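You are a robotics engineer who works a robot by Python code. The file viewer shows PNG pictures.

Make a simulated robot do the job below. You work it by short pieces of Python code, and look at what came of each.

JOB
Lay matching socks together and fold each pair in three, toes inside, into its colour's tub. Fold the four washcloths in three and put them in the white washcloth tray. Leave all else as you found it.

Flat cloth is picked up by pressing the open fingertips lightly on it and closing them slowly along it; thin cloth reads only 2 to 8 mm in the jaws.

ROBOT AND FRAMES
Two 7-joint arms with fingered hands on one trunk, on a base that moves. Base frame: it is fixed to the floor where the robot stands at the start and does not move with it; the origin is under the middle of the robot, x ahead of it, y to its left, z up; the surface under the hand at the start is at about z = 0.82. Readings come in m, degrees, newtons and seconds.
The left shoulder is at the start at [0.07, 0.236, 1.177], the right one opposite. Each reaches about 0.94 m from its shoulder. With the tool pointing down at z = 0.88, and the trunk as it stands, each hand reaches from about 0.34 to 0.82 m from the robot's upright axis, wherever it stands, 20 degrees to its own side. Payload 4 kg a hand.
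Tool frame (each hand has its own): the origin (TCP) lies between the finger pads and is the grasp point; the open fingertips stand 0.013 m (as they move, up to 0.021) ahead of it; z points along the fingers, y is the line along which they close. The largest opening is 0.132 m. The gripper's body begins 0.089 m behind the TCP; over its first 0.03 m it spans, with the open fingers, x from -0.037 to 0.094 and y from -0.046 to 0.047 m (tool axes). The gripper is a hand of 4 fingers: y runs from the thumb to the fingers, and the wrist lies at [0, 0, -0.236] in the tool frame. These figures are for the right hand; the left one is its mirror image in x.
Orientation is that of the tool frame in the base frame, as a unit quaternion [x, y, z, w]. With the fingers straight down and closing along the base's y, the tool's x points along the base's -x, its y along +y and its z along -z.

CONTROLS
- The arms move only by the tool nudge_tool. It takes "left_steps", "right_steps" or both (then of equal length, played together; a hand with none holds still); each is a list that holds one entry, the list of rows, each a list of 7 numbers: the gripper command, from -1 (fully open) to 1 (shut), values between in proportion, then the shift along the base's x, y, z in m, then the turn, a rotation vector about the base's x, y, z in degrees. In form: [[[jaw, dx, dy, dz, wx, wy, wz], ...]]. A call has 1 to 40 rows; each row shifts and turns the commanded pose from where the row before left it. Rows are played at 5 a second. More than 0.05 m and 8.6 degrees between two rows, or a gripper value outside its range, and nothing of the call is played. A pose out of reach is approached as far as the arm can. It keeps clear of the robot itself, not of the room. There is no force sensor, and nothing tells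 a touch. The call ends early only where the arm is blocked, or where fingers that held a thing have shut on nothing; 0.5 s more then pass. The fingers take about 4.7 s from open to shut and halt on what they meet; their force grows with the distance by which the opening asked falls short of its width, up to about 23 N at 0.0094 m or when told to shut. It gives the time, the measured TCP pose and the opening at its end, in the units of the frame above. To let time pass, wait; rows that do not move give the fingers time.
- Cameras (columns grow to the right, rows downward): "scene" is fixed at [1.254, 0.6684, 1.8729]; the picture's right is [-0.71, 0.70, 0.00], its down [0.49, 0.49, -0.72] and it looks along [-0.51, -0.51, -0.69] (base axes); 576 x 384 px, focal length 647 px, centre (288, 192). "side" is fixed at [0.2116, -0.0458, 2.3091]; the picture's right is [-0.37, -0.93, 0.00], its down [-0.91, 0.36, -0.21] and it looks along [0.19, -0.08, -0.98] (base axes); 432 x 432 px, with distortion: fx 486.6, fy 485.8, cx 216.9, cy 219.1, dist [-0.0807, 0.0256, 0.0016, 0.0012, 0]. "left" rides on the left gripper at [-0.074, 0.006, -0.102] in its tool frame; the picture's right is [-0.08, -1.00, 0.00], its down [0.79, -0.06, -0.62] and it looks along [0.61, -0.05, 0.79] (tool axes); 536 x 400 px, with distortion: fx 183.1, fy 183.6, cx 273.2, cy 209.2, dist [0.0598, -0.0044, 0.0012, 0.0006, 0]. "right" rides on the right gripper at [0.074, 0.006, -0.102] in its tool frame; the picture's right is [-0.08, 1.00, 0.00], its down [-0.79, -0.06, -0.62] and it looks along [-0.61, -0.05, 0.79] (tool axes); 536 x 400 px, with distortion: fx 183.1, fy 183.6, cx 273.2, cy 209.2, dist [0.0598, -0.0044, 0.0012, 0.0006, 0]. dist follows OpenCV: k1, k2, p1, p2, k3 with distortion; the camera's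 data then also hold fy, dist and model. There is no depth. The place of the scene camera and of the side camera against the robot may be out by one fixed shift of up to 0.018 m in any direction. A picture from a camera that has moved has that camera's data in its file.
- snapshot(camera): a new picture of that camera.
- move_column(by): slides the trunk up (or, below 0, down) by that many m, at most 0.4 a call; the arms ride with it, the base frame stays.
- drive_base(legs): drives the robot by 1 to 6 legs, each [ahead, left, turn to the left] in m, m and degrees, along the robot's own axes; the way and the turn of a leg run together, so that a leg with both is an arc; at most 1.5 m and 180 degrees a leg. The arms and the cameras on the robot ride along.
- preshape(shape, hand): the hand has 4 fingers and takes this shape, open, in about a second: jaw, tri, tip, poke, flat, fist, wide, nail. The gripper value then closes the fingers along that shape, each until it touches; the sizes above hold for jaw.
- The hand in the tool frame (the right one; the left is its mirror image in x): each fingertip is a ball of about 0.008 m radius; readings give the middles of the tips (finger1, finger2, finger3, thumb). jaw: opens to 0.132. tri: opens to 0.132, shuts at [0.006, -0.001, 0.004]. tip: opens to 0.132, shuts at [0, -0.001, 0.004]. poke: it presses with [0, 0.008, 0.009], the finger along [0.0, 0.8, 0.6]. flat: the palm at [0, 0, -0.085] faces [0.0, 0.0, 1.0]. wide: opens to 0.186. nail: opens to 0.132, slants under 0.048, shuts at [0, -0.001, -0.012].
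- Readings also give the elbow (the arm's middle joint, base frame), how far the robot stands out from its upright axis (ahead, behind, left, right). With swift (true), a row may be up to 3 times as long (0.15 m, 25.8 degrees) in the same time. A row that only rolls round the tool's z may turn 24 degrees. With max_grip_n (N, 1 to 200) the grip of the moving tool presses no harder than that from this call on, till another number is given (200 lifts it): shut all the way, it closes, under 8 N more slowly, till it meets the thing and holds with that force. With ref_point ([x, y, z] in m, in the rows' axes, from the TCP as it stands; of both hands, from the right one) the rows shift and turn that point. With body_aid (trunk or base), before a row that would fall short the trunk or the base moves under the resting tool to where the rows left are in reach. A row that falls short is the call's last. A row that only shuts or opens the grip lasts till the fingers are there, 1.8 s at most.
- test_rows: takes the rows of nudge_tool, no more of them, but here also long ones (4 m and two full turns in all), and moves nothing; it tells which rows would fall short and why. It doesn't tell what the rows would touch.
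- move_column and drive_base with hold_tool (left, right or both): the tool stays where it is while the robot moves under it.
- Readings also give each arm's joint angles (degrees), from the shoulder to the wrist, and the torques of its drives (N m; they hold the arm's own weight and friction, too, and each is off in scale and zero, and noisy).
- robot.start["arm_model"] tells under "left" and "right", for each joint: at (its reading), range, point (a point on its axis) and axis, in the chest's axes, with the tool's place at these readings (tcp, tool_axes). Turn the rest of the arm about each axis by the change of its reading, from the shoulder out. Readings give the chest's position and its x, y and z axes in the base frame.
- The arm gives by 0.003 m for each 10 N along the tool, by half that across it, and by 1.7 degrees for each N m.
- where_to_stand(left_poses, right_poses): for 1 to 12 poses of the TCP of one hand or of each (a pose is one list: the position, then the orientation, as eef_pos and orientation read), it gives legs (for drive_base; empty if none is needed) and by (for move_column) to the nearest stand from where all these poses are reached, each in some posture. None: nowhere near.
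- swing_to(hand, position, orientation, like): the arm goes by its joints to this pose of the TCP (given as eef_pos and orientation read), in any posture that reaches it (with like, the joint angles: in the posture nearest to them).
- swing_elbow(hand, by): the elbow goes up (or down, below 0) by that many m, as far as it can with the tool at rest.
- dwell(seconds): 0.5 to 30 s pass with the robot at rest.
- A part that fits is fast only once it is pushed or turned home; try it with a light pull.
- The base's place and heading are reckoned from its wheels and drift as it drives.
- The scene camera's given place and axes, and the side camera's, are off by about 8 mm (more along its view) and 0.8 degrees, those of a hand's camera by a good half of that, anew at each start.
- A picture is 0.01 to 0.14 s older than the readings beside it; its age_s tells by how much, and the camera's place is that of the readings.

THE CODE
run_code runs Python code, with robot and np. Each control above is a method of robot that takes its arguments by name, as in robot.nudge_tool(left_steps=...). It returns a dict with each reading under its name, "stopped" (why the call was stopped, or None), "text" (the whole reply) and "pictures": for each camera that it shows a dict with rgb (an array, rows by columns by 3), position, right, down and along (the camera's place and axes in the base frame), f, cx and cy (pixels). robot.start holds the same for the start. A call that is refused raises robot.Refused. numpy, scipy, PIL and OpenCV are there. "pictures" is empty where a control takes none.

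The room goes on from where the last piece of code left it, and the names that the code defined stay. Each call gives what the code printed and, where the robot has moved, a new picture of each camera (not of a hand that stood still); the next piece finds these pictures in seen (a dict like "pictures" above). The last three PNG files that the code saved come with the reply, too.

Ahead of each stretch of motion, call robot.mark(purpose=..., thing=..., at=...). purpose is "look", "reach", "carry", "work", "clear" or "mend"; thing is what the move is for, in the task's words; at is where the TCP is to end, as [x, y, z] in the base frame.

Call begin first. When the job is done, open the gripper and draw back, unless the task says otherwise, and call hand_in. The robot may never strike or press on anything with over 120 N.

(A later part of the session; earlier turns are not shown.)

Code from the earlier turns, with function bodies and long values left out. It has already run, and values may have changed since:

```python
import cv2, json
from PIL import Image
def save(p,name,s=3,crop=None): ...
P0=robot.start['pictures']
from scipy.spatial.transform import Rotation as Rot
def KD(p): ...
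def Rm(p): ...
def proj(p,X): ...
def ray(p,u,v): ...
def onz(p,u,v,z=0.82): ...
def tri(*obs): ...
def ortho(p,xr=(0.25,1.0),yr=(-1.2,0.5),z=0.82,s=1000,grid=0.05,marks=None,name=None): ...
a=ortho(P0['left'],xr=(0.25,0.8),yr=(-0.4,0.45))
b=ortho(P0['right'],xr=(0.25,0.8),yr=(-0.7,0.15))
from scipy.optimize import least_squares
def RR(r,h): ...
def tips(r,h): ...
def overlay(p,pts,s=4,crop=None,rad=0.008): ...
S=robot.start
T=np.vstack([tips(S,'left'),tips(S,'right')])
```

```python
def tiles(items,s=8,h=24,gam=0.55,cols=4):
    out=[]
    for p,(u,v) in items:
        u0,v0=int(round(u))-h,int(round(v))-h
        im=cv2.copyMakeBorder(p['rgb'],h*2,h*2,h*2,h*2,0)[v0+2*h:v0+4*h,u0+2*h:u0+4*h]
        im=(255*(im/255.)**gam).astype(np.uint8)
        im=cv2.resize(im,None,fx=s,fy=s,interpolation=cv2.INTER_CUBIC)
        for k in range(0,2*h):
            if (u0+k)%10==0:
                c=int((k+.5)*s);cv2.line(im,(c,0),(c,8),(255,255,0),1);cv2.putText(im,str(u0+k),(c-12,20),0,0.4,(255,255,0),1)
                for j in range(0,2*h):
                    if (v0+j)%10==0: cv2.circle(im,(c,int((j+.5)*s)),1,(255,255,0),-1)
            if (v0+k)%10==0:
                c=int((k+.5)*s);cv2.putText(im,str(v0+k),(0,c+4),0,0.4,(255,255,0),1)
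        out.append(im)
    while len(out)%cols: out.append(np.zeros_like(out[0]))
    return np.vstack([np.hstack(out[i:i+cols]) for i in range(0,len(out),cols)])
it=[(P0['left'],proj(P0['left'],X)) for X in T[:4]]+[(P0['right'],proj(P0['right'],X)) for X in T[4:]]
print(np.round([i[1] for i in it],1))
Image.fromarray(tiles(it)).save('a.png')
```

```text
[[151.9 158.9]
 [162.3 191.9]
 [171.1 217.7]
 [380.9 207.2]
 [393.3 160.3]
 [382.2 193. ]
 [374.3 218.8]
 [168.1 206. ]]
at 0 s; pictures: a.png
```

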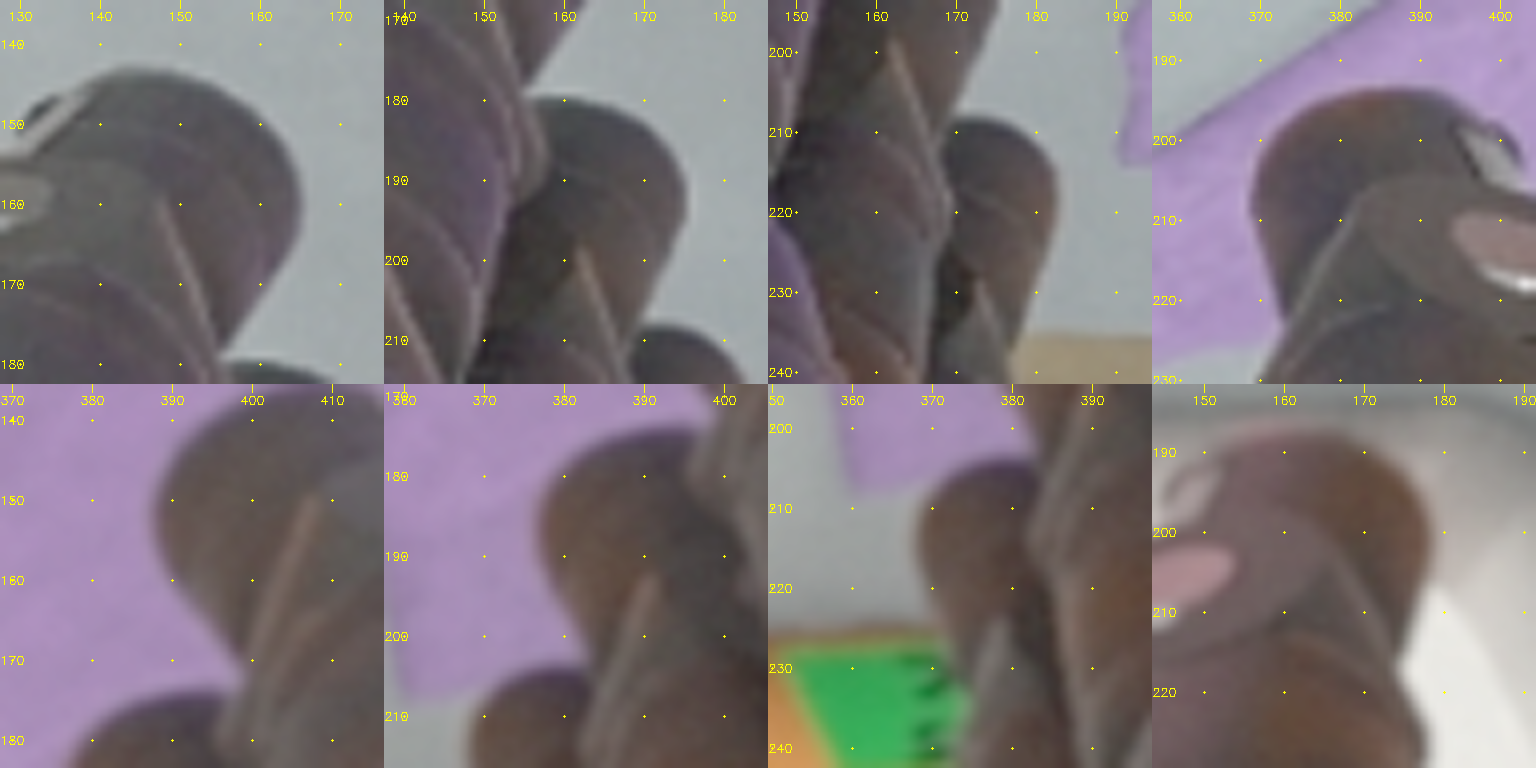

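```python
def chroma(im):
    f=im.astype(np.float32)+4
    r,g,b=f[...,0],f[...,1],f[...,2]
    return np.abs(np.log(r/g))+0.5*np.abs(np.log(b/g))
def patch(p,c,h=0.03,s=2000,z=0.822):
    im=ortho(p,(c[0]-h,c[0]+h),(c[1]-h,c[1]+h),z,s,None)
    ch=chroma(im); lo,hi=np.percentile(ch,8),np.percentile(ch,93)
    return np.clip(((ch-lo)/(hi-lo)-0.25)*2,0,1)
feats={'Atoe':((0.345,0.39),['scene','side','left']),'Btoe':((0.345,0.21),['side','left']),'Ctoe':((0.345,0.04),['side']),
'Dtoe':((0.35,-0.13),['scene','side','left']),'pinkNL':((0.33,-0.295),['scene','side']),'pinkFL':((0.605,-0.305),['scene','right']),
'pinkFR':((0.60,-0.575),['scene','side']),'tealNL':((0.33,-0.62),['scene','side']),'tealFR':((0.61,-0.885),['scene','side']),
'DcuffR':((0.725,-0.212),['scene','right']),'DcuffL':((0.70,-0.145),['scene','right']),'CcuffR':((0.722,-0.04),['scene','side']),'BcuffR':((0.72,0.145),['scene','side']),
'Aheel':((0.52,0.26),['scene','side','left']),'Bheel':((0.52,0.085),['scene','side','left']),'Cheel':((0.52,-0.09),['scene','side','left']),'Dheel':((0.54,-0.26),['side','right'])}
init={'scene':(0,0),'side':(0.003,0.013),'left':(-0.014,0),'right':(-0.008,-0.003)}
obs=[]
for n,(c,cams) in feats.items():
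    if len(cams)<2: continue
    h=0.06 if 'heel' in n else (0.04 if 'toe' in n else 0.022)
    c0=np.array(c)+init[cams[0]]
    ref=patch(P0[cams[0]],c0,h); obs.append((n,cams[0],proj(P0[cams[0]],[*c0,0.822])))
    for k in cams[1:]:
        c1=np.array(c)+init[k]
        big=patch(P0[k],c1,h+0.012)
        m=cv2.matchTemplate(big,ref,cv2.TM_SQDIFF); i,j=np.unravel_index(m.argmin(),m.shape)
        c2=c1+np.array([0.012-i/2000,0.012-j/2000])
        print(n,k,np.round(c2-c0,4),round(float(m.min()/ref.size),3))
        obs.append((n,k,proj(P0[k],[*c2,0.822])))
```

```text
Atoe side [-0.0005  0.015 ] 0.003
Atoe left [-0.017  0.001] 0.002
Btoe left [-0.014 -0.014] 0.002
Dtoe side [-0.001   0.0095] 0.002
Dtoe left [-0.011  -0.0025] 0.006
pinkNL side [0.0015 0.006 ] 0.002
pinkFL right [-0.015  -0.0075] 0.001
pinkFR side [0.0015 0.0105] 0.005
tealNL side [0.002 0.004] 0.006
tealFR side [0.0005 0.009 ] 0.003
DcuffR right [-0.01  -0.006] 0.001
DcuffL right [-0.009  -0.0035] 0.009
CcuffR side [0.006 0.009] 0.136
BcuffR side [0.0055 0.012 ] 0.08
Aheel side [0.0015 0.013 ] 0.0
Aheel left [-0.014  0.   ] 0.001
Bheel side [0.0015 0.0105] 0.0
Bheel left [-0.0125  0.    ] 0.0
Cheel side [0.001 0.009] 0.001
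Cheel left [-0.012  0.001] 0.001
Dheel right [-0.018 -0.014] 0.051
at 0 s; pictures: none, as the robot has not moved
```

```python
obs=[o for o in obs if not (o[0] in('Dheel','CcuffR','BcuffR'))]
names=sorted(set(o[0] for o in obs))
def corr(p,c):
    # c: shift in camera axes (3), rotation vector in camera axes (3)
    q=dict(p); R=Rm(p)
    q['position']=np.array(p['position'])+R.T@c[:3]
    R2=(R.T@Rot.from_rotvec(c[3:6]).as_matrix()).T
    q['right'],q['down'],q['along']=R2
    return q
cams=['scene','side','left','right']
handobs={'left':[(143.2,165.2,1),(179.6,175.5,1),(208.0,182.7,1),(193.4,368.7,-1)],'right':[(135.7,387.6,-1),(174.0,376.6,-1),(203.8,368.0,-1),(187.3,178.3,1)]}
nomtips={'right':np.array([[0.023,0.074,0.005],[0,0.074,0.005],[-0.023,0.074,0.005],[0,-0.076,0.004]])}
nomtips['left']=nomtips['right']*[-1,1,1]
TW={h:np.array(S[h+'_eef_pos'])+RR(S,h).apply(nomtips[h]) for h in('left','right')}
sc=lambda x,y:np.array([180+(x+.5)/5-.5,80+(y+.5)/5-.5]); sd=lambda x,y:np.array([(x+.5)/6-.5,140+(y+.5)/6-.5])
tipobs=[('scene','left',0,sc(1260,897),.7),('scene','left',1,sc(1303,860),.7),('scene','left',2,sc(1340,825),.7),('scene','left',3,sc(955,636),.7),
('scene','right',2,sc(326,450),.7),('scene','right',1,sc(368,425),.7),('scene','right',0,sc(408,401),.7),('scene','right',3,sc(138,268),.7),
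('side','left',3,sd(515,552),1.2),('side','right',0,sd(1135,346),1.2)]
def outline(p,X,rad):
    d=X-p['position']; D=np.linalg.norm(d); d=d/D; a=np.cross(d,[0.3,0.2,1]); a/=np.linalg.norm(a); b=np.cross(d,a)
    t=np.linspace(0,2*np.pi,180)[:,None]
    return proj(p,X+rad*(np.cos(t)*a+np.sin(t)*b))
def res(x):
    C={k:x[6*i:6*i+6] for i,k in enumerate(cams)}; te={'left':x[24:27],'right':x[27:30]}; h=x[30]; rf,rt=x[31:33]; F=x[33:].reshape(-1,2)
    Pc={k:corr(P0[k],C[k]) for k in cams}
    r=[]
    for k in('left','right'):
        for i,(top,sdv,sg) in enumerate(handobs[k]):
            uv=outline(Pc[k],TW[k][i],rt if i==3 else rf)
            r+= [(uv[:,1].min()-top)/.7,((uv[:,0].max() if sg>0 else uv[:,0].min())-sdv)/.9]
        Pc[k]['position']=Pc[k]['position']+te[k]
        r+=list(te[k]/0.002)+list(C[k][:3]/0.004)+list(C[k][3:]/np.radians(.4))
    for k in('scene','side'): r+=list(C[k][:3]/0.012)+list(C[k][3:]/np.radians(.6))
    for n,k,uv in obs: r+=list((proj(Pc[k],[*F[names.index(n)],h])-uv)/(.35 if k in('scene','side') else .7))
    for k,hh,i,uv,sg in tipobs: r+=list((proj(Pc[k],TW[hh][i]+te[hh])-uv)/sg)
    r+=[(h-0.822)/0.01,(rf-0.008)/0.0005,(rt-0.009)/0.001]
    return np.array(r)
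x0=np.r_[np.zeros(30),0.822,0.008,0.009,np.array([feats[n][0] for n in names]).ravel()]
sol=least_squares(res,x0,x_scale=0.01,loss='soft_l1'); x=sol.x
cov=np.linalg.inv(sol.jac.T@sol.jac)
print('rms',np.sqrt(np.mean(sol.fun**2)))
CAL={k:x[6*i:6*i+6].copy() for i,k in enumerate(cams)}
for k in cams: print(k,np.round(CAL[k][:3]*1000,1),np.round(np.degrees(CAL[k][3:]),2))
print('tool err',np.round(x[24:30]*1000,1),'h',x[30],np.sqrt(cov[30,30]),x[31:33])
def C_(pics): return {k:corr(v,CAL[k]) for k,v in pics.items()}
Q0=C_(P0)
ortho(Q0['scene'],(0.28,0.8),(-0.35,0.47),0.822,2000,name='o1.png');ortho(Q0['side'],(0.28,0.8),(-0.35,0.47),0.822,2000,name='o2.png')
```

```text
rms 0.5448344997005838
scene [ 1.7 -1.9  3.9] [ 0.23  0.07 -0.13]
side [ 0.2 14.4  4.2] [ 0.34  0.67 -0.01]
left [-1.6  0.3  2.7] [0.36 0.44 0.45]
right [-1.9  4.   6.7] [ 0.21  0.11 -0.4 ]
tool err [ 1.8 -1.9  1.3 -1.2  1.8 -1. ] h 0.8222513221003386 0.002414342362605464 [0.0079901  0.00878886]
at 0 s; pictures: o1.png, o2.png
```

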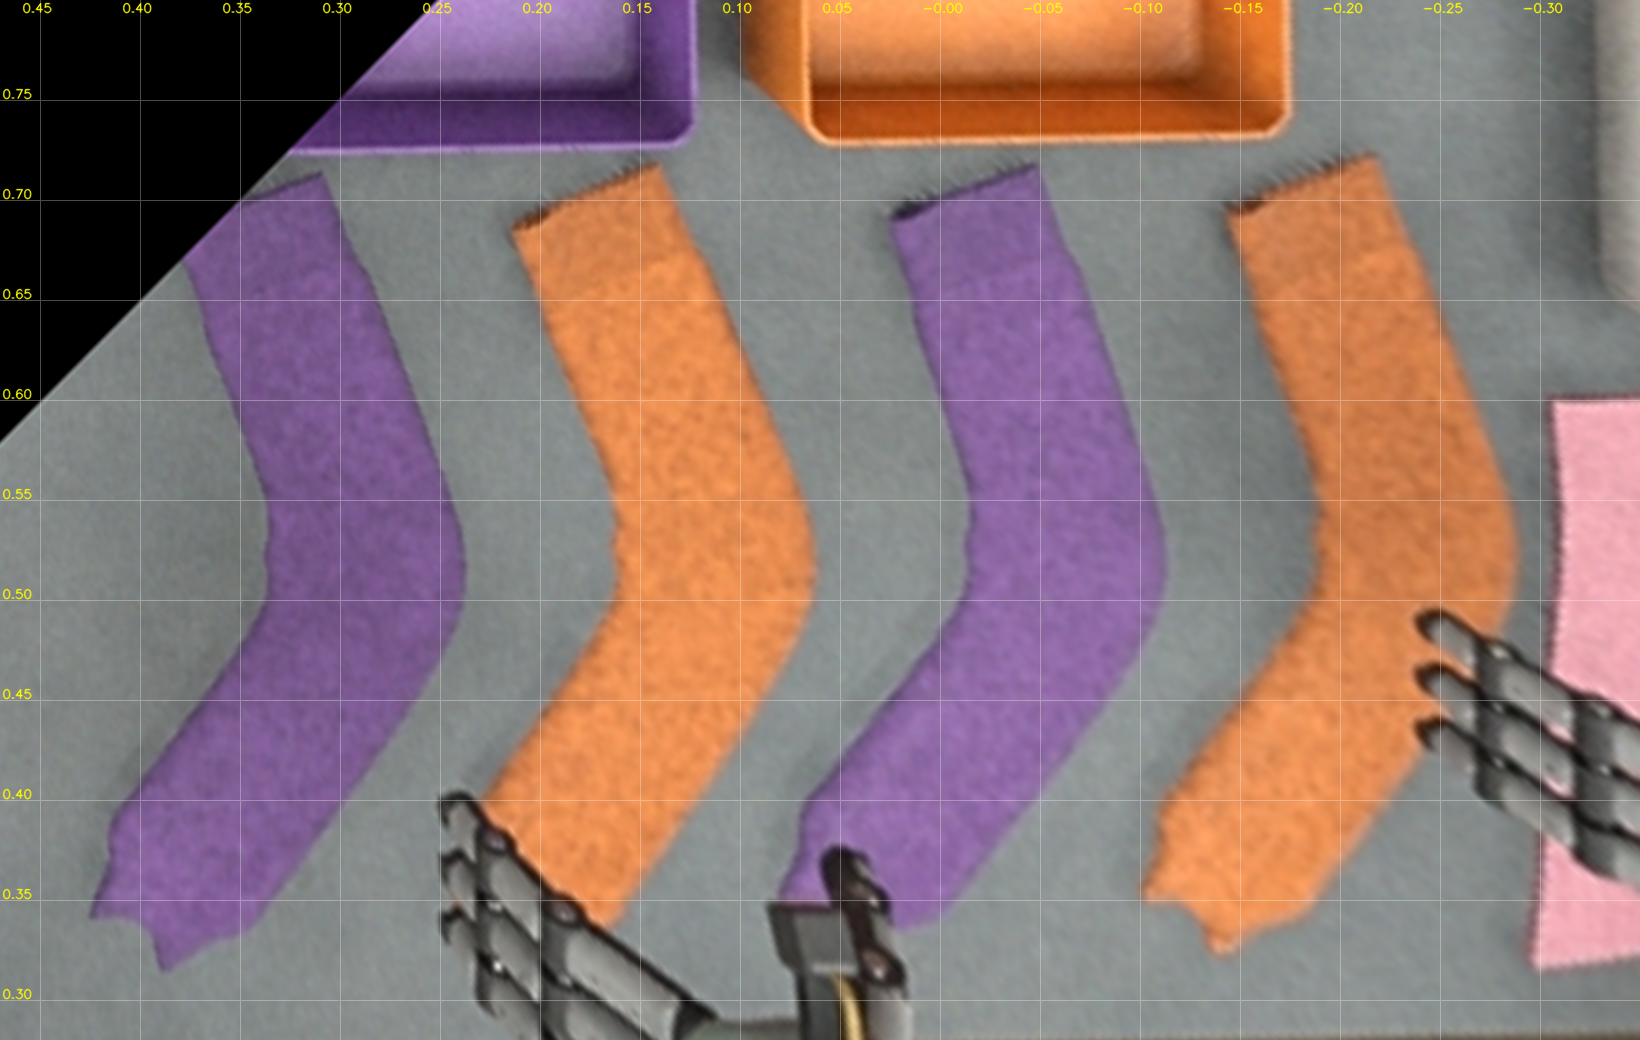

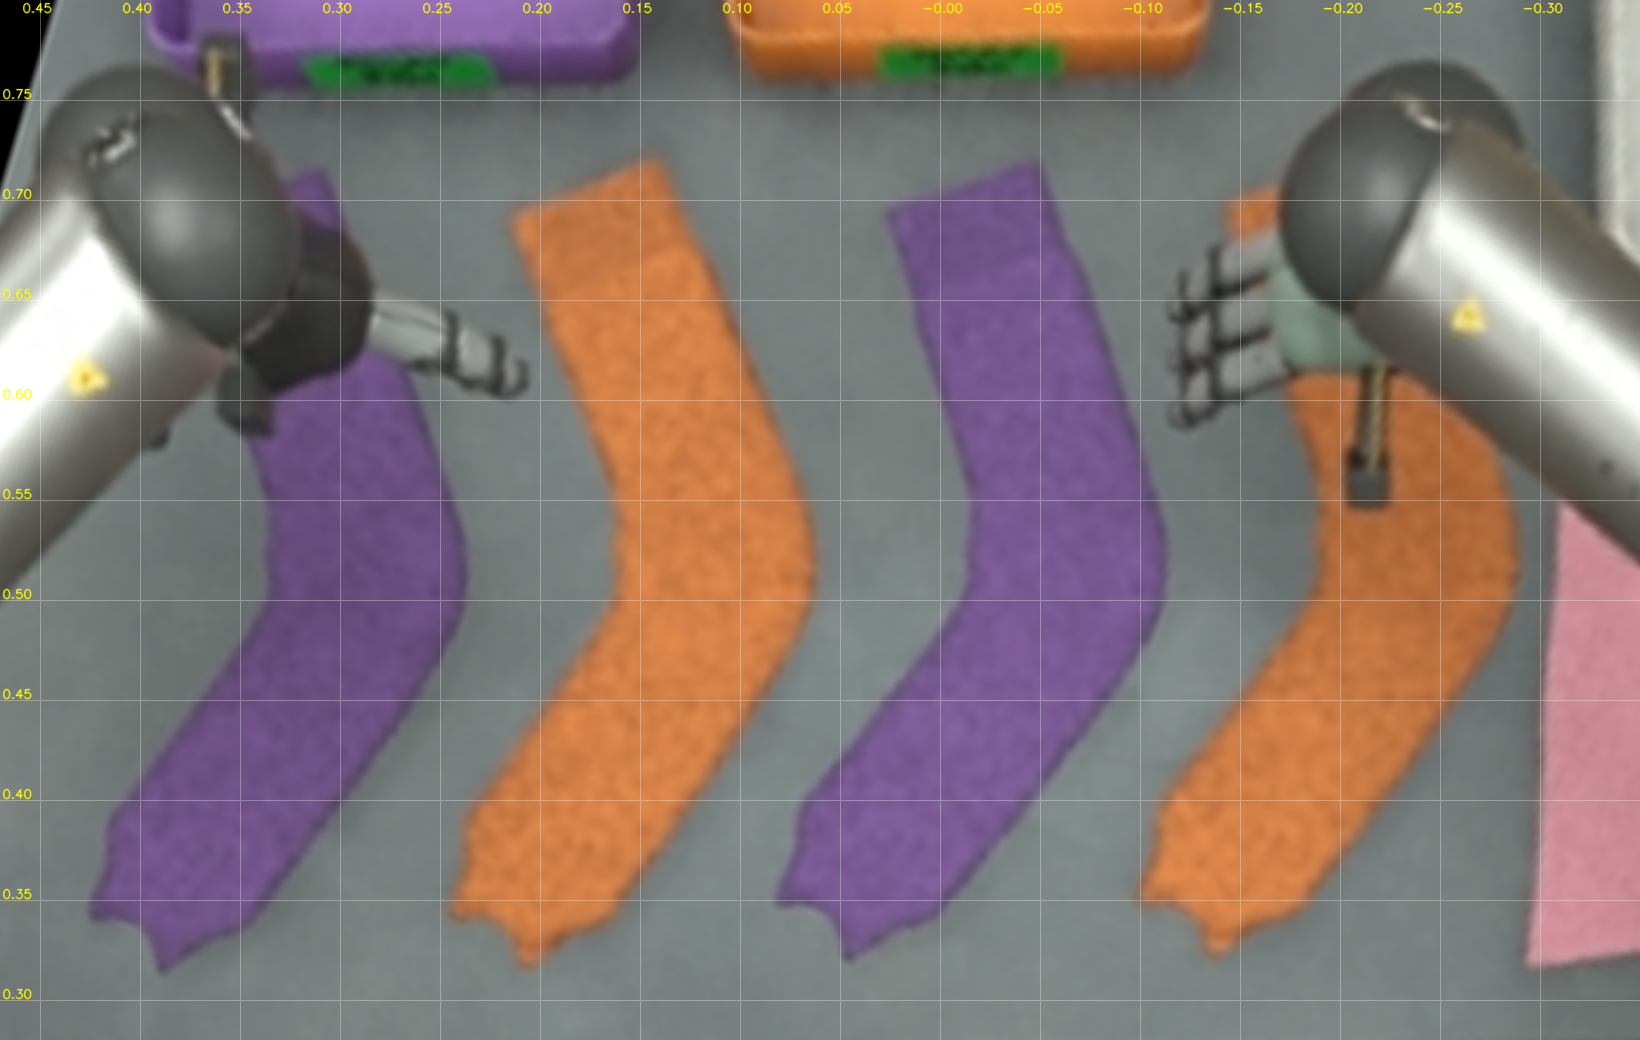

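```python
AM=S['arm_model']
def rotm(a,t):
    K=np.array([[0,-a[2],a[1]],[a[2],0,-a[0]],[-a[1],a[0],0]]); return np.eye(3)+np.sin(t)*K+(1-np.cos(t))*K@K
ARM={h:dict(at=np.radians(AM[h]['at']),rng=np.radians(AM[h]['range']),pt=np.array(AM[h]['point']),ax=np.array(AM[h]['axis'])/np.linalg.norm(AM[h]['axis'],axis=1)[:,None],tcp=np.array(AM[h]['tcp']),R=np.array(AM[h]['tool_axes']).T) for h in AM}
def fk(h,q):
    A=ARM[h];R=np.eye(3);t=np.zeros(3);pts=[];axs=[]
    for i in range(7):
        pts.append(R@A['pt'][i]+t);axs.append(R@A['ax'][i])
        Ri=rotm(A['ax'][i],q[i]-A['at'][i]); t=t+R@(A['pt'][i]-Ri@A['pt'][i]); R=R@Ri
    return R@A['tcp']+t,R@A['R'],np.array(pts),np.array(axs)
def ik(h,p,Rt,q0=None,it=80):
    A=ARM[h];q=(A['at'] if q0 is None else q0).copy(); lo,hi=A['rng'].T; mid=(lo+hi)/2;half=(hi-lo)/2
    for k in range(it):
        x,R,pts,axs=fk(h,q); e=np.r_[p-x,0.3*Rot.from_matrix(Rt@R.T).as_rotvec()]
        J=np.vstack([np.cross(axs,x-pts).T,0.3*axs.T])
        Jp=J.T@np.linalg.inv(J@J.T+4e-4*np.eye(6)); u=(q-mid)/half
        dq=Jp@e+(np.eye(7)-np.linalg.pinv(J)@J)@(-0.3*u**5/half)*(k<it-15)
        dq*=min(1,0.3/(np.abs(dq).max()+1e-9)); q=np.clip(q+dq,lo,hi)
    x,R,pts,axs=fk(h,q); e=np.r_[p-x,0.3*Rot.from_matrix(Rt@R.T).as_rotvec()]
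    return q,np.linalg.norm(e),np.degrees(np.minimum(q-lo,hi-q)).min(),np.vstack([pts[[1,3,4,5]],x])
def down(yaw=0,tilt=None):
    R=Rot.from_euler('z',yaw,degrees=True)*Rot.from_quat([0,1,0,0])
    if tilt is not None: R=Rot.from_rotvec(np.radians(tilt))*R
    return R
def tochest(p,R,b):
    Rb=Rot.from_euler('z',b[2],degrees=True)
    return Rb.inv().apply(np.array(p)-[b[0],b[1],1.173+b[3]])-[0.0044,0,0],(Rb.inv()*R).as_matrix()
def armdist(a,b):
    f=lambda P:np.vstack([np.linspace(P[i],P[i+1],8) for i in range(len(P)-1)])
    A,B=f(a),f(b); return np.linalg.norm(A[:,None]-B[None],axis=2).min()
def evalpair(b,pl,Rl,pr,Rr):
    l=ik('left',*tochest(pl,Rl,b)); r=ik('right',*tochest(pr,Rr,b))
    return 'L e%.3f m%.0f el%.0f j7 %.0f| R e%.3f m%.0f el%.0f j7 %.0f| d%.2f'%(l[1],l[2],np.degrees(l[0][3]),np.degrees(l[0][6]),r[1],r[2],np.degrees(r[0][3]),np.degrees(r[0][6]),armdist(l[3],r[3]))
Dc,Dt,Bc,Bt=[0.675,-0.192,0.835],[0.385,-0.158,0.835],[0.672,0.165,0.835],[0.378,0.189,0.835]
for b in [(0,0,0,0),(0.04,0.08,0,0),(0.04,0.08,0,-0.08),(0.04,0.0,15,0),(0.04,-0.05,25,0),(0.05,0.15,0,0)]:
    print(b,'right far'); print('  ',evalpair(b,Dt,down(-37),Dc,down(18))); print('  ',evalpair(b,Bt,down(-37),Bc,down(19)))
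for b in [(0,0,0,0),(0.04,-0.08,0,0),(0.04,0.05,-25,0)]:
    print(b,'left far'); print('  ',evalpair(b,Dc,down(18),Dt,down(-37))); print('  ',evalpair(b,Bc,down(19),Bt,down(-37)))
q=lambda R:list(np.round(R.as_quat(),4))
print(robot.where_to_stand(left_poses=[Dt+q(down(-37)),Bt+q(down(-37))],right_poses=[Dc+q(down(18)),Bc+q(down(19))])['text'])
```

```text
(0, 0, 0, 0) right far
   L e0.000 m6 el91 j7 -108| R e0.000 m16 el56 j7 26| d0.15
   L e0.000 m11 el133 j7 -129| R e0.197 m0 el13 j7 100| d0.25
(0.04, 0.08, 0, 0) right far
   L e0.063 m0 el78 j7 -109| R e0.000 m16 el71 j7 25| d0.17
   L e0.000 m8 el136 j7 -110| R e0.000 m0 el39 j7 53| d0.17
(0.04, 0.08, 0, -0.08) right far
   L e0.050 m0 el82 j7 -104| R e0.000 m15 el74 j7 26| d0.15
   L e0.000 m4 el140 j7 -108| R e0.000 m1 el45 j7 55| d0.18
(0.04, 0.0, 15, 0) right far
   L e0.079 m0 el84 j7 -116| R e0.000 m14 el89 j7 38| d0.21
   L e0.000 m15 el129 j7 -130| R e0.000 m14 el46 j7 55| d0.22
(0.04, -0.05, 25, 0) right far
   L e0.090 m0 el87 j7 -122| R e0.000 m11 el97 j7 44| d0.23
   L e0.000 m23 el121 j7 -143| R e0.000 m17 el52 j7 61| d0.24
(0.05, 0.15, 0, 0) right far
   L e0.180 m0 el63 j7 -113| R e0.000 m15 el71 j7 17| d0.18
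   L e0.000 m13 el131 j7 -101| R e0.000 m16 el57 j7 47| d0.21
(0, 0, 0, 0) left far
   L e0.214 m0 el4 j7 -42| R e0.000 m13 el131 j7 128| d0.22
   L e0.000 m18 el57 j7 -113| R e0.000 m2 el84 j7 143| d0.11
(0.04, -0.08, 0, 0) left far
   L e0.049 m0 el35 j7 -82| R e0.000 m12 el132 j7 146| d0.16
   L e0.000 m18 el73 j7 -114| R e0.114 m0 el70 j7 141| d0.14
(0.04, 0.05, -25, 0) left far
   L e0.000 m14 el42 j7 -83| R e0.000 m22 el119 j7 114| d0.19
   L e0.000 m13 el97 j7 -95| R e0.133 m0 el83 j7 131| d0.23
legs: [[0.3, 0.0, 0.0]]
by: 0.2
at 0 s; pictures: scene, side
```

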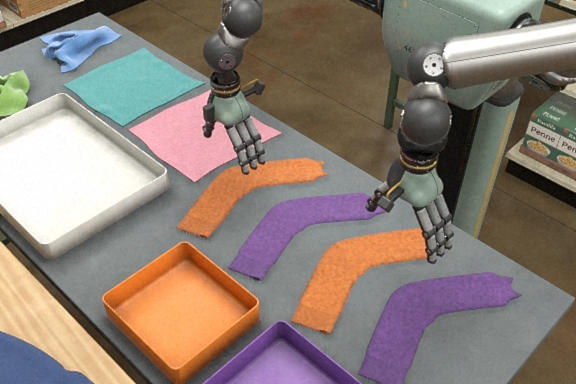

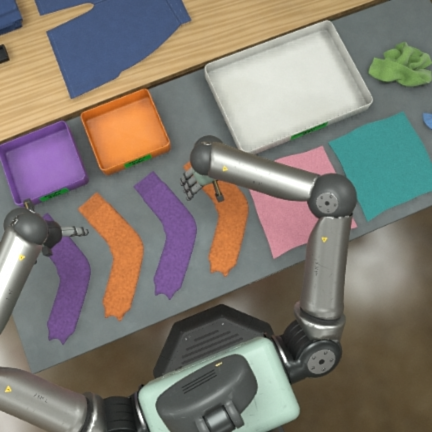

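```python
import time
t0=time.time()
def best_ik(h,p,R,b):
    pc,Rc=tochest(p,R,b); o=ik(h,pc,Rc,it=50)
    return o
def score(b,pairs):
    m=1e9;d=1e9;e=0
    for pl,Rl,pr,Rr in pairs:
        l=best_ik('left',pl,Rl,b);r=best_ik('right',pr,Rr,b)
        e=max(e,l[1],r[1]);m=min(m,l[2],r[2]);d=min(d,armdist(l[3],r[3]))
        if e>0.003: break
    return e,m,d
out=[]
for opt,pairs in [('Rfar',[(Bt,down(-37),Bc,down(19)),(Dt,down(-37),Dc,down(18))]),('Lfar',[(Dc,down(18),Dt,down(-37)),(Bc,down(19),Bt,down(-37))])]:
  for bx in (0,0.05,0.09):
    for by in (-0.2,-0.1,0,0.1):
        for hd in ((0,15,30) if opt=='Rfar' else (0,-15,-30)):
            for dz in (0,0.1,0.2):
                b=(bx,by if opt=='Rfar' else -by,hd,dz)
                e,m,d=score(b,pairs)
                if e<0.003: out.append((opt,b,round(m,1),round(d,3)))
for o in out: print(o)
print(time.time()-t0)
```

```text
8.848175764083862
at 0 s; pictures: none, as the robot has not moved
```

```python
def reachmap(dz,tilt=None,z=0.835,xs=np.arange(0.8,0.19,-0.05),ys=np.arange(0.35,-0.66,-0.05)):
    print('dz',dz,'tilt',tilt); print('     ',' '.join('%4d'%round(y*100) for y in ys))
    for x in xs:
        row=[];qs=None
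        js=list(np.argsort(-ys)); res_={}
        j0=int(np.argmin(abs(ys+0.2)))
        for seq in (range(j0,-1,-1),range(j0,len(ys))):
            qs=None
            for j in seq:
                o=ik('right',*tochest([x,ys[j],z],down(0,tilt),(0,0,0,dz)),q0=qs,it=60)
                if o[1]<0.003: qs=o[0]
                res_[j]='%4d'%o[2] if o[1]<0.003 else '   .'
        print('%.2f '%x,' '.join(res_[j] for j in range(len(ys))))
for dz in (-0.1,0,0.1,0.2): reachmap(dz)
```

```text
dz -0.1 tilt None
        35   30   25   20   15   10    5    0   -5  -10  -15  -20  -25  -30  -35  -40  -45  -50  -55  -60  -65
0.80     .    .    .    .    .    .    .    .    .    .    .    .    .    .    .    .    .    .    .    .    .
0.75     .    .    .    .    .    .    .    .    .    .    .    .    .    .    .    .    .    .    .    .    .
0.70     .    .    .    .    .    .    .    .    .    3    6    8    7    5    1    .    .    .    .    .    .
0.65     .    .    .    .    .    .    3   13   16   17   16   15   14   13   12   10    7    0    .    .    .
0.60     .    .    .    .    .    3   12   19   19   18   17   16   15   13   11   10    8    7    6    .    .
0.55     .    .    .    .    0   10   18   20   20   19   18   16   14   12   10    8    6    5    4    3    0
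0.50     .    .    .    .    5   14   21   21   21   20   18   16   13   11    8    6    3    1    0    0    0
0.45     .    .    .    .    8   16   22   22   21   20   18   15   12    9    5    2    0    .    .    .    .
0.40     .    .    .    1    9   17   23   23   20   16   13   11   11    6    1    .    .    .    .    .    .
0.35     .    .    .    1    9   17   24   18   12    7    3    1    1    2    .    .    .    .    .    .    .
0.30     .    .    .    0    8   15   18   10    3    .    .    .    .    .    .    .    0   14   20   20   20
0.25     .    .    .    .    6   13   12    4    .    .    .    .    .    .    .    .    0    8   16   17   18
0.20     .    .    .    .    3    9    7    .    .    .    .    .    .    .    .    .    .    3   12   12   14
dz 0 tilt None
        35   30   25   20   15   10    5    0   -5  -10  -15  -20  -25  -30  -35  -40  -45  -50  -55  -60  -65
0.80     .    .    .    .    .    .    .    .    .    .    .    .    .    .    .    .    .    .    .    .    .
0.75     .    .    .    .    .    .    .    .    .    .    .    .    .    .    .    .    .    .    .    .    .
0.70     .    .    .    .    .    .    .    .    0    8   14   16   15   15   11    2    .    .    .    .    .
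0.65     .    .    .    .    .    .    3   13   17   17   17   17   16   15   14   13   12   13    .    .    .
0.60     .    .    .    .    .    3   13   18   19   19   18   17   16   15   14   13   12   11   10    9    .
0.55     .    .    .    .    0   10   18   20   20   20   19   18   16   15   13   12   11   10    9    9   10
0.50     .    .    .    .    5   13   20   21   21   20   19   17   16   14   12   10    9    7    7    7    7
0.45     .    .    .    .    7   15   21   22   21   20   19   17   15   12   10    7    5    3    3    3    3
0.40     .    .    .    .    7   15   22   22   22   19   16   14   14   10    7    3    0    .    .    .    .
0.35     .    .    .    .    6   14   21   21   15   10    6    5    4    6    3    .    .    .    0   11   32
0.30     .    .    .    .    4   11   18   13    7    2    .    .    .    .    0    .    5   17   25   29   30
0.25     .    .    .    .    1    8   14    7    0    .    .    .    .    .    .    .    4   11   19   26   27
0.20     .    .    .    .    .    3    9    2    .    .    .    .    .    .    .    .    .    6   15   22   23
dz 0.1 tilt None
        35   30   25   20   15   10    5    0   -5  -10  -15  -20  -25  -30  -35  -40  -45  -50  -55  -60  -65
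0.80     .    .    .    .    .    .    .    .    .    .    .    .    .    .    .    .    .    .    .    .    .
0.75     .    .    .    .    .    .    .    .    .    .    .    .    .    .    .    .    .    .    .    .    .
0.70     .    .    .    .    .    .    .    .    .    .    7   13   14   12    5    .    .    .    .    .    .
0.65     .    .    .    .    .    .    .    9   17   17   18   18   18   17   17   17   17   10    .    .    .
0.60     .    .    .    .    .    .   11   17   18   19   19   19   18   18   18   17   17   16   16    5    .
0.55     .    .    .    .    .    8   17   19   20   20   20   19   19   18   17   17   16   16   16   16   16
0.50     .    .    .    .    3   12   19   20   20   20   20   19   18   17   17   16   16   15   15   15   15
0.45     .    .    .    .    6   14   20   21   21   20   20   19   17   16   16   15   14   14   14   14   15
0.40     .    .    .    .    6   14   20   21   21   20   19   18   17   15   14   14   13   14   14   14   14
0.35     .    .    .    .    6   13   20   20   21   19   16   14   14   14   13   13   14   16   17   18   17
0.30     .    .    .    .    4   10   17   20   16   11    8    6    6    7   10   14   19   23   28   32   34
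0.25     .    .    .    .    1    7   13   16   10    5    1    .    .    0    3    8   13   19   27   35   39
0.20     .    .    .    .    .    2    8   12    5    0    .    .    .    .    .    2    8   15   22   31   34
dz 0.2 tilt None
        35   30   25   20   15   10    5    0   -5  -10  -15  -20  -25  -30  -35  -40  -45  -50  -55  -60  -65
0.80     .    .    .    .    .    .    .    .    .    .    .    .    .    .    .    .    .    .    .    .    .
0.75     .    .    .    .    .    .    .    .    .    .    .    .    .    .    .    .    .    .    .    .    .
0.70     .    .    .    .    .    .    .    .    .    .    .    .    .    .    .    .    .    .    .    .    .
0.65     .    .    .    .    .    .    .    .    1   18   21   21   20   21   23   18    2    .    .    .    .
0.60     .    .    .    .    .    .    1   13   18   19   20   22   21   21   21   21   21   24    7    .    .
0.55     .    .    .    .    .    1   14   18   19   20   21   22   21   22   22   22   22   22   22   23    .
0.50     .    .    .    .    .   10   17   19   20   21   21   22   22   22   22   22   23   23   23   23   26
0.45     .    .    .    .    5   13   18   19   20   21   21   22   21   22   22   23   23   24   24   24   24
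0.40     .    .    .    .    7   15   18   19   20   20   20   22   21   22   23   24   25   26   26   26   26
0.35     .    .    .    .    7   14   18   19   20   20   20   21   21   22   24   26   27   29   30   30   29
0.30     .    .    .    .    6   13   17   18   19   19   19   20   21   22   24   27   32   35   36   37   36
0.25     .    .    .    .    4   10   15   17   18   18   17   15   15   16   18   21   26   32   38   46   47
0.20     .    .    .    .    1    7   12   14   16   16   13   11   10   11   13   17   21   27   34   42   48
at 0 s; pictures: none, as the robot has not moved
```

```python
from scipy.interpolate import PchipInterpolator
from scipy.spatial.transform import Slerp
HANDS=('left','right')
LAST=S
CMD={h:[np.array(S[h+'_eef_pos'],float),RR(S,h),0.132] for h in HANDS}
LOG=[]
def g_(w): return float(np.clip(1-2*w/0.132,-1,1))
def path(h,keys):
    # keys: (s,pos,rot,width); None keeps the value before
    ss=[0];P=[CMD[h][0]];Rs=[CMD[h][1]];W=[CMD[h][2]]
    for s,p,R,w in keys:
        ss.append(s);P.append(P[-1] if p is None else np.array(p,float));Rs.append(Rs[-1] if R is None else R);W.append(W[-1] if w is None else w)
    fp=PchipInterpolator(ss,np.array(P)); sl=Slerp(ss,Rot.concatenate(Rs))
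    return lambda s:(fp(min(s,ss[-1])),sl(min(s,ss[-1])),float(np.interp(s,ss,W)))
def ease(n,a=0.2):
    t=(np.arange(n)+.5)/n; v=np.minimum(1,np.minimum(t,1-t)/a) if a>0 else np.ones(n); s=np.cumsum(v); return np.minimum(s/s[-1],1)
def mkrows(h,poses):
    p0,R0,_=CMD[h];rows=[]
    for p,R,w in poses:
        rows.append([g_(w),*map(float,p-p0),*map(float,np.degrees((R*R0.inv()).as_rotvec()))]);p0,R0=p,R
    return rows
def build(left=None,right=None,n=10,a=0.2,hold=0):
    po={}
    for h,k in(('left',left),('right',right)):
        if k is None: continue
        if callable(k): f=k
        else: f=path(h,k)
        po[h]=[f(s) for s in ease(n,a)]; po[h]+=[po[h][-1]]*hold
    return po
def stats(po):
    for h in po:
        r=np.array(mkrows(h,po[h])); print(h,len(r),'rows, max step %.3f m %.1f deg'%(np.linalg.norm(r[:,1:4],axis=1).max(),np.linalg.norm(r[:,4:],axis=1).max()))
def test(po):
    stats(po); r=robot.test_rows(**{h+'_steps':[mkrows(h,po[h])] for h in po}); print(r['text']); return r
def report(r,hs=HANDS):
    for h in hs:
        e=np.array(r[h+'_eef_pos'])-CMD[h][0]; er=np.degrees((RR(r,h)*CMD[h][1].inv()).as_rotvec())
        print(h,r[h+'_eef_pos'],'err mm',np.round(e*1000,1),'deg',np.round(er,1),'w',r[h+'_gripper_width'])
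        print('   tips',r[h+'_fingertips'],'\n   q',r[h+'_joint angles'],'tau',r[h+'_joint torques'])
    print('t',r['time'],'base',r['robot x, y, heading'],'chest',r['chest position'],'stopped',r['stopped'])
def play(po,quiet=False,**kw):
    global LAST
    r=robot.nudge_tool(**{h+'_steps':[mkrows(h,po[h])] for h in po},**kw)
    for h in po: CMD[h]=list(po[h][-1])
    LAST=r; LOG.append(r)
    if r['stopped'] or not quiet: report(r,list(po))
    if r['stopped']:
        print(r['text'][:600])
        for h in po: CMD[h][0]=np.array(r[h+'_eef_pos'],float);CMD[h][1]=RR(r,h)
    return r
print('green leg',onz(Q0['scene'],388,127,0))
gT=np.array([0.375,0.029]); gC=np.array([0.668,-0.023])
po=build(left=[(0.6,[0.40,0.08,0.95],None if 0 else down(-25),0.07),(1,[*gT,0.875],down(-37),0.044)],
         right=[(0.6,[0.655,-0.06,0.93],down(12),0.07),(1,[*gC,0.875],down(17.5),0.044)],n=16)
test(po)
```

```text
green leg [-8.02788536e-01 -7.26591188e-01  2.22044605e-16]
left 16 rows, max step 0.039 m 3.3 deg
right 16 rows, max step 0.025 m 1.6 deg
every row is in reach
left fingertips at the last pose, as now bent (base frame): [[0.436, 0.074, 0.871], [0.418, 0.088, 0.871], [0.4, 0.102, 0.871], [0.328, -0.032, 0.872]]
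right fingertips at the last pose, as now bent (base frame): [[0.623, 0.041, 0.871], [0.645, 0.048, 0.871], [0.667, 0.054, 0.871], [0.69, -0.095, 0.872]]
at 0 s; pictures: scene, side
```

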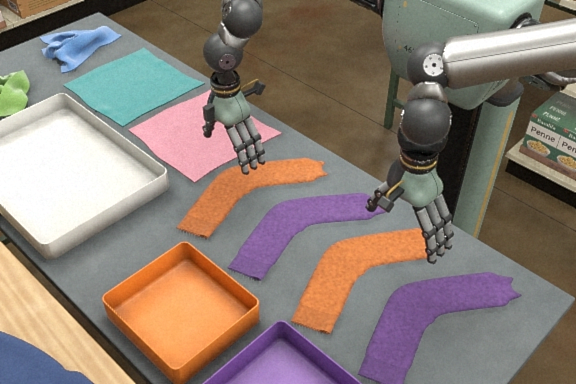

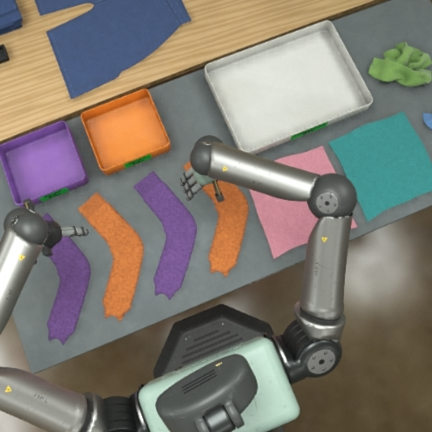

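```python
po=build(left=[(0.6,[0.41,0.08,0.945],down(-25),0.07),(1,[*gT,0.86],down(-37),0.044)],
         right=[(0.6,[0.655,-0.06,0.92],down(12),0.07),(1,[*gC,0.86],down(17.5),0.044)],n=17)
robot.mark(purpose='reach',thing='purple sock (toe and cuff)',at=[*gT,0.836])
r=play(po)
```

```text
left [0.3736, 0.0282, 0.8615] err mm [-1.4 -0.8  1.5] deg [-0.1  0.1  0. ] w 0.045
   tips [[-0.0236, 0.0307, 0.0051], [-0.0006, 0.0302, 0.0052], [0.0234, 0.0306, 0.0058], [0.0003, -0.0308, 0.0034]] 
   q [116.7, 10.9, -117.6, 124.7, -57.5, 9.7, -106.8] tau [16.68, 1.93, 6.98, -1.28, 0.08, 0.04, -0.1]
right [0.6664, -0.0236, 0.8605] err mm [-1.6 -0.6  0.5] deg [ 0.2 -0.1  0.1] w 0.044
   tips [[0.023, 0.0305, 0.0051], [0.0004, 0.0304, 0.0055], [-0.0232, 0.0304, 0.0045], [0.0003, -0.0314, 0.0028]] 
   q [103.4, -7.1, -130.5, 48.3, -64.7, 37.2, 41.7] tau [22.41, 1.19, 5.08, -3.71, 0.19, -0.26, -0.04]
t 4.7 base [0.0012, 0.0025, -0.1] chest [0.0045, 0.0002, 1.1771] stopped None
at 5 s; pictures: scene, right, left, side
```

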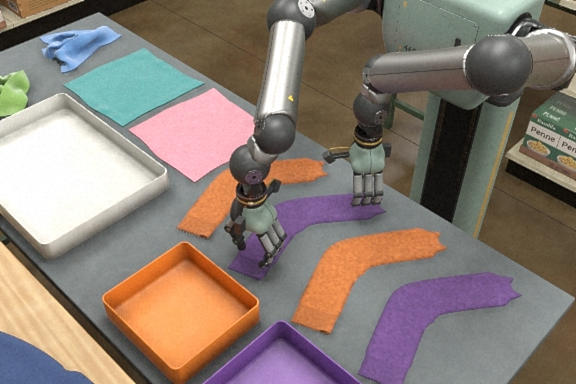

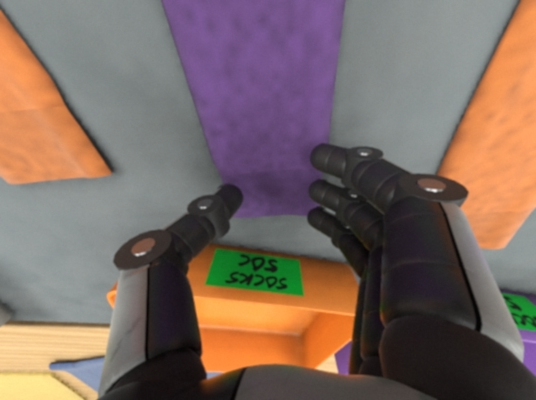

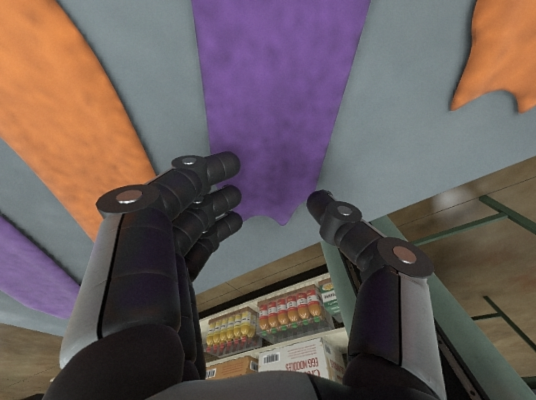

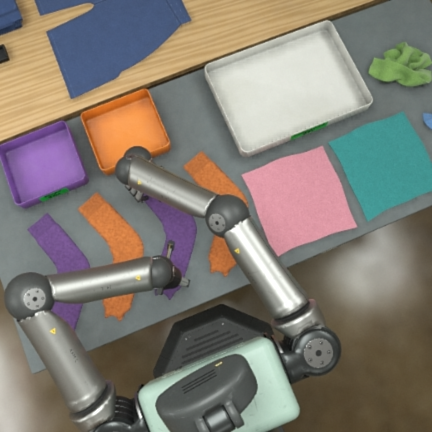

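```python
Q=C_(seen); Q1=Q
def tipsW(r=None):
    r=r or LAST
    return np.vstack([tips(r,'left'),tips(r,'right')])
a=ortho(Q['left'],(0.28,0.50),(-0.2,0.27),0.822,2500,marks=tipsW()); b=ortho(Q['right'],(0.58,0.80),(-0.26,0.24),0.822,2500,marks=tipsW())
Image.fromarray(a).save('o1.png');Image.fromarray(b).save('o2.png')
# height from the widths of the socks: compare with the fixed side camera
def edge_fit(p,ref,xr,yr,zs,mask):
    pass
for h,cs in(('left',[(0.349,0.081),(0.32,0.046),(0.35,-0.10),(0.324,-0.138)]),('right',[(0.719,-0.048),(0.694,0.026),(0.698,-0.143),(0.72,0.141)])):
    it=[(Q[h],proj(Q[h],[*c,0.822])) for c in cs]; print(h,np.round([i[1] for i in it],1))
    globals()['it_'+h]=it
Image.fromarray(tiles(it_left+it_right,gam=0.8)).save('a.png')
```

```text
left [[241.6 220.2]
 [286.4 223.9]
 [461.2 103. ]
 [539.1 102. ]]
right [[237.2 213.9]
 [318.9 208.2]
 [119.5 172.6]
 [410.4 246.6]]
at 5 s; pictures: o1.png, o2.png, a.png
```

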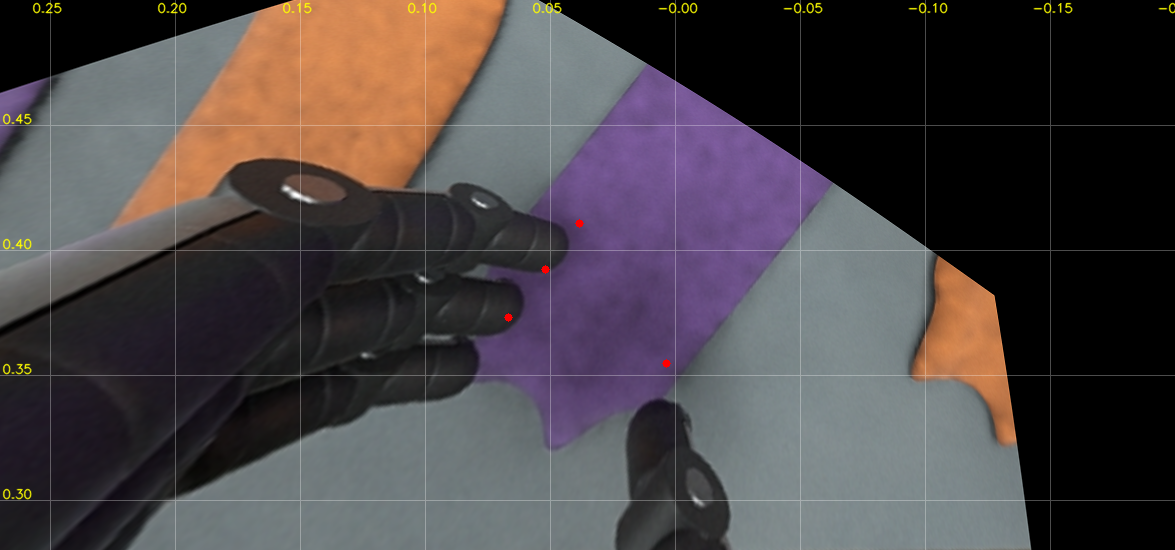

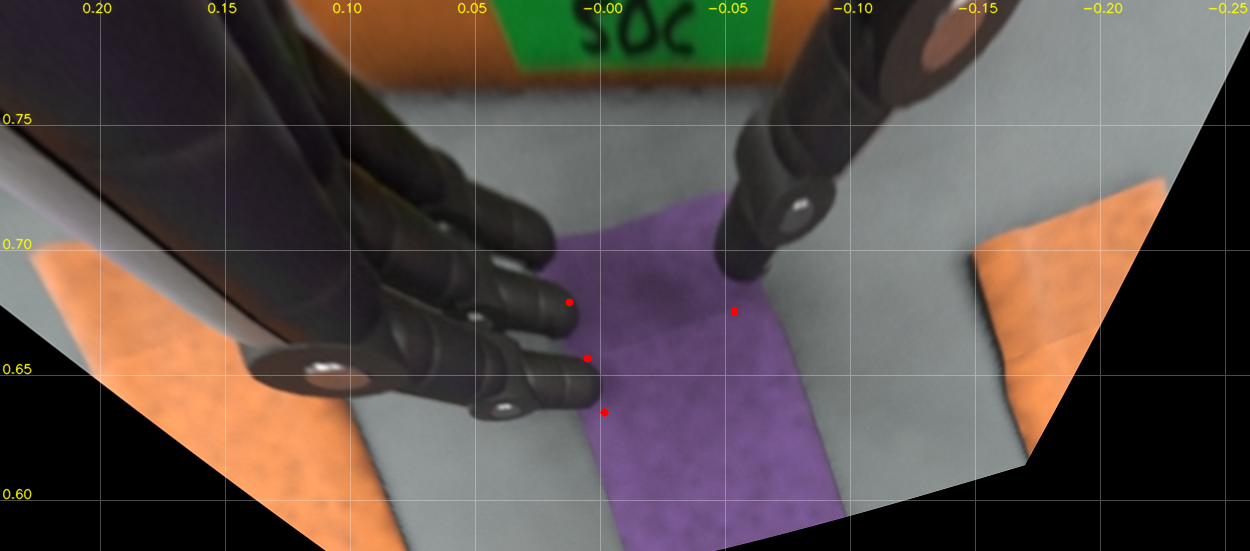

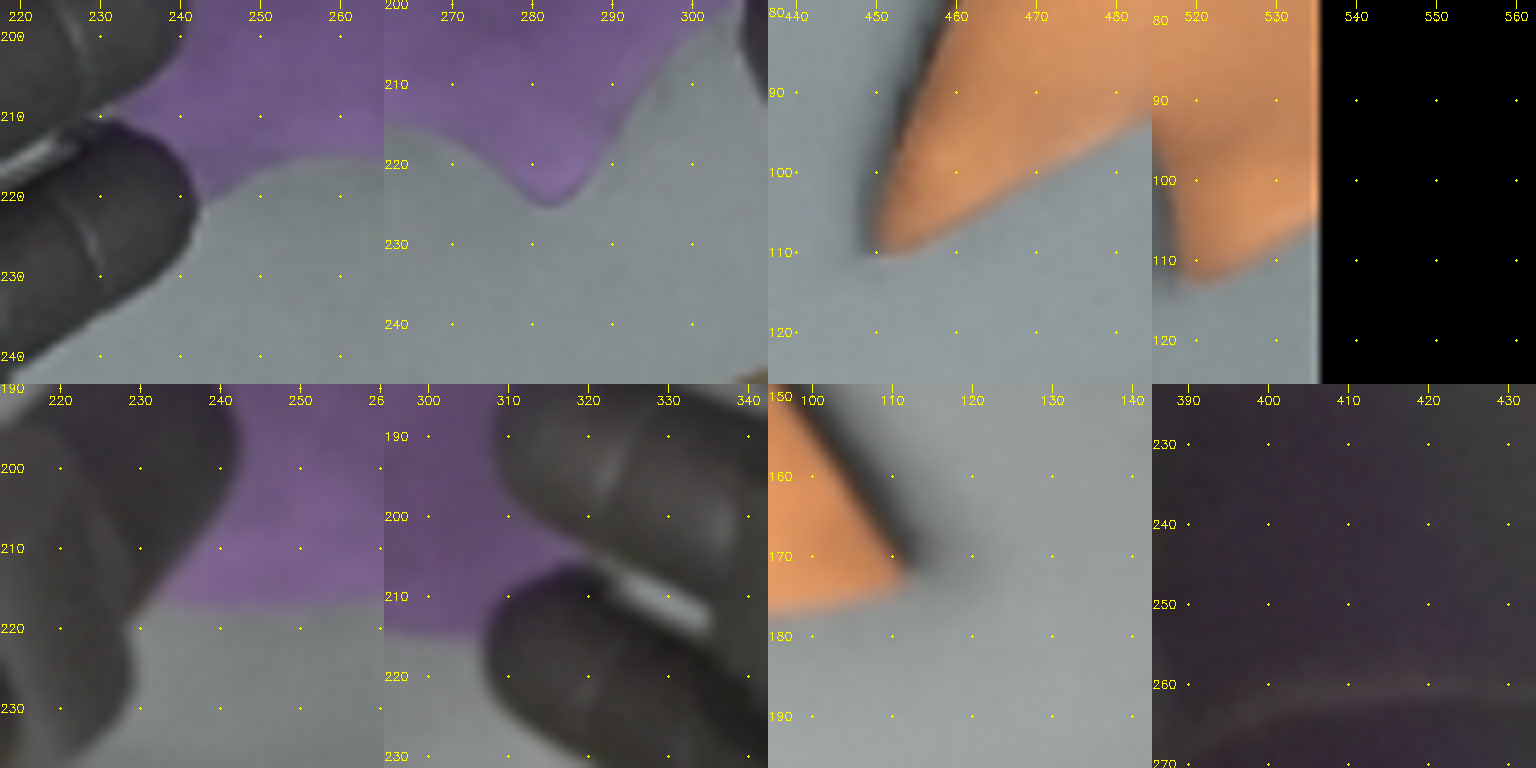

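```python
gT=np.array([0.376,0.031]); gC=np.array([0.670,-0.0235])
r=play(build(left=[(1,[*gT,0.8375],None,None)],right=[(1,[*gC,0.839],None,None)],n=5,a=0.4))
r=play(build(left=[(1,[*gT,0.834],None,None)],right=[(1,[*gC,0.8355],None,None)],n=2,a=0))
```

```text
left [0.3747, 0.0305, 0.8381] err mm [-1.3 -0.5  0.6] deg [-0.   0.3  0. ] w 0.045
   tips [[-0.0236, 0.0307, 0.0051], [-0.0006, 0.0302, 0.0052], [0.0234, 0.0306, 0.0058], [0.0003, -0.0308, 0.0034]] 
   q [114.4, 9.9, -120.3, 123.7, -55.9, 6.8, -107.7] tau [16.96, 1.84, 6.86, -0.73, 0.16, -0.07, -0.02]
right [0.6687, -0.0239, 0.8395] err mm [-1.3 -0.4  0.5] deg [ 0.1 -0.1  0.1] w 0.044
   tips [[0.023, 0.0305, 0.0051], [0.0004, 0.0304, 0.0055], [-0.0232, 0.0304, 0.0045], [0.0003, -0.0314, 0.0028]] 
   q [101.0, -7.9, -131.4, 46.3, -63.4, 36.6, 41.5] tau [22.09, 0.66, 4.66, -3.5, 0.16, -0.23, -0.17]
t 5.9 base [0.0012, 0.0025, -0.1] chest [0.0047, 0.0001, 1.1773] stopped None
left [0.3749, 0.0306, 0.8357] err mm [-1.1 -0.4  1.7] deg [-0.1  0.1  0. ] w 0.045
   tips [[-0.0236, 0.0307, 0.0051], [-0.0006, 0.0302, 0.0052], [0.0234, 0.0306, 0.0058], [0.0003, -0.0308, 0.0034]] 
   q [114.1, 9.8, -120.6, 123.5, -55.8, 6.4, -107.9] tau [16.6, 2.03, 7.19, -1.17, 0.13, 0.01, -0.11]
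right [0.6687, -0.0235, 0.8377] err mm [-1.3  0.   2.2] deg [ 0.2 -0.1  0.1] w 0.044
   tips [[0.023, 0.0305, 0.0051], [0.0004, 0.0304, 0.0055], [-0.0232, 0.0304, 0.0045], [0.0003, -0.0314, 0.0028]] 
   q [100.7, -7.9, -131.4, 46.1, -63.3, 36.5, 41.5] tau [19.95, 0.55, 3.63, -3.34, 0.04, -0.17, -0.2]
t 6.8 base [0.0012, 0.0025, -0.1] chest [0.0042, 0.0002, 1.1774] stopped None
at 7 s; pictures: scene, right, left, side
```

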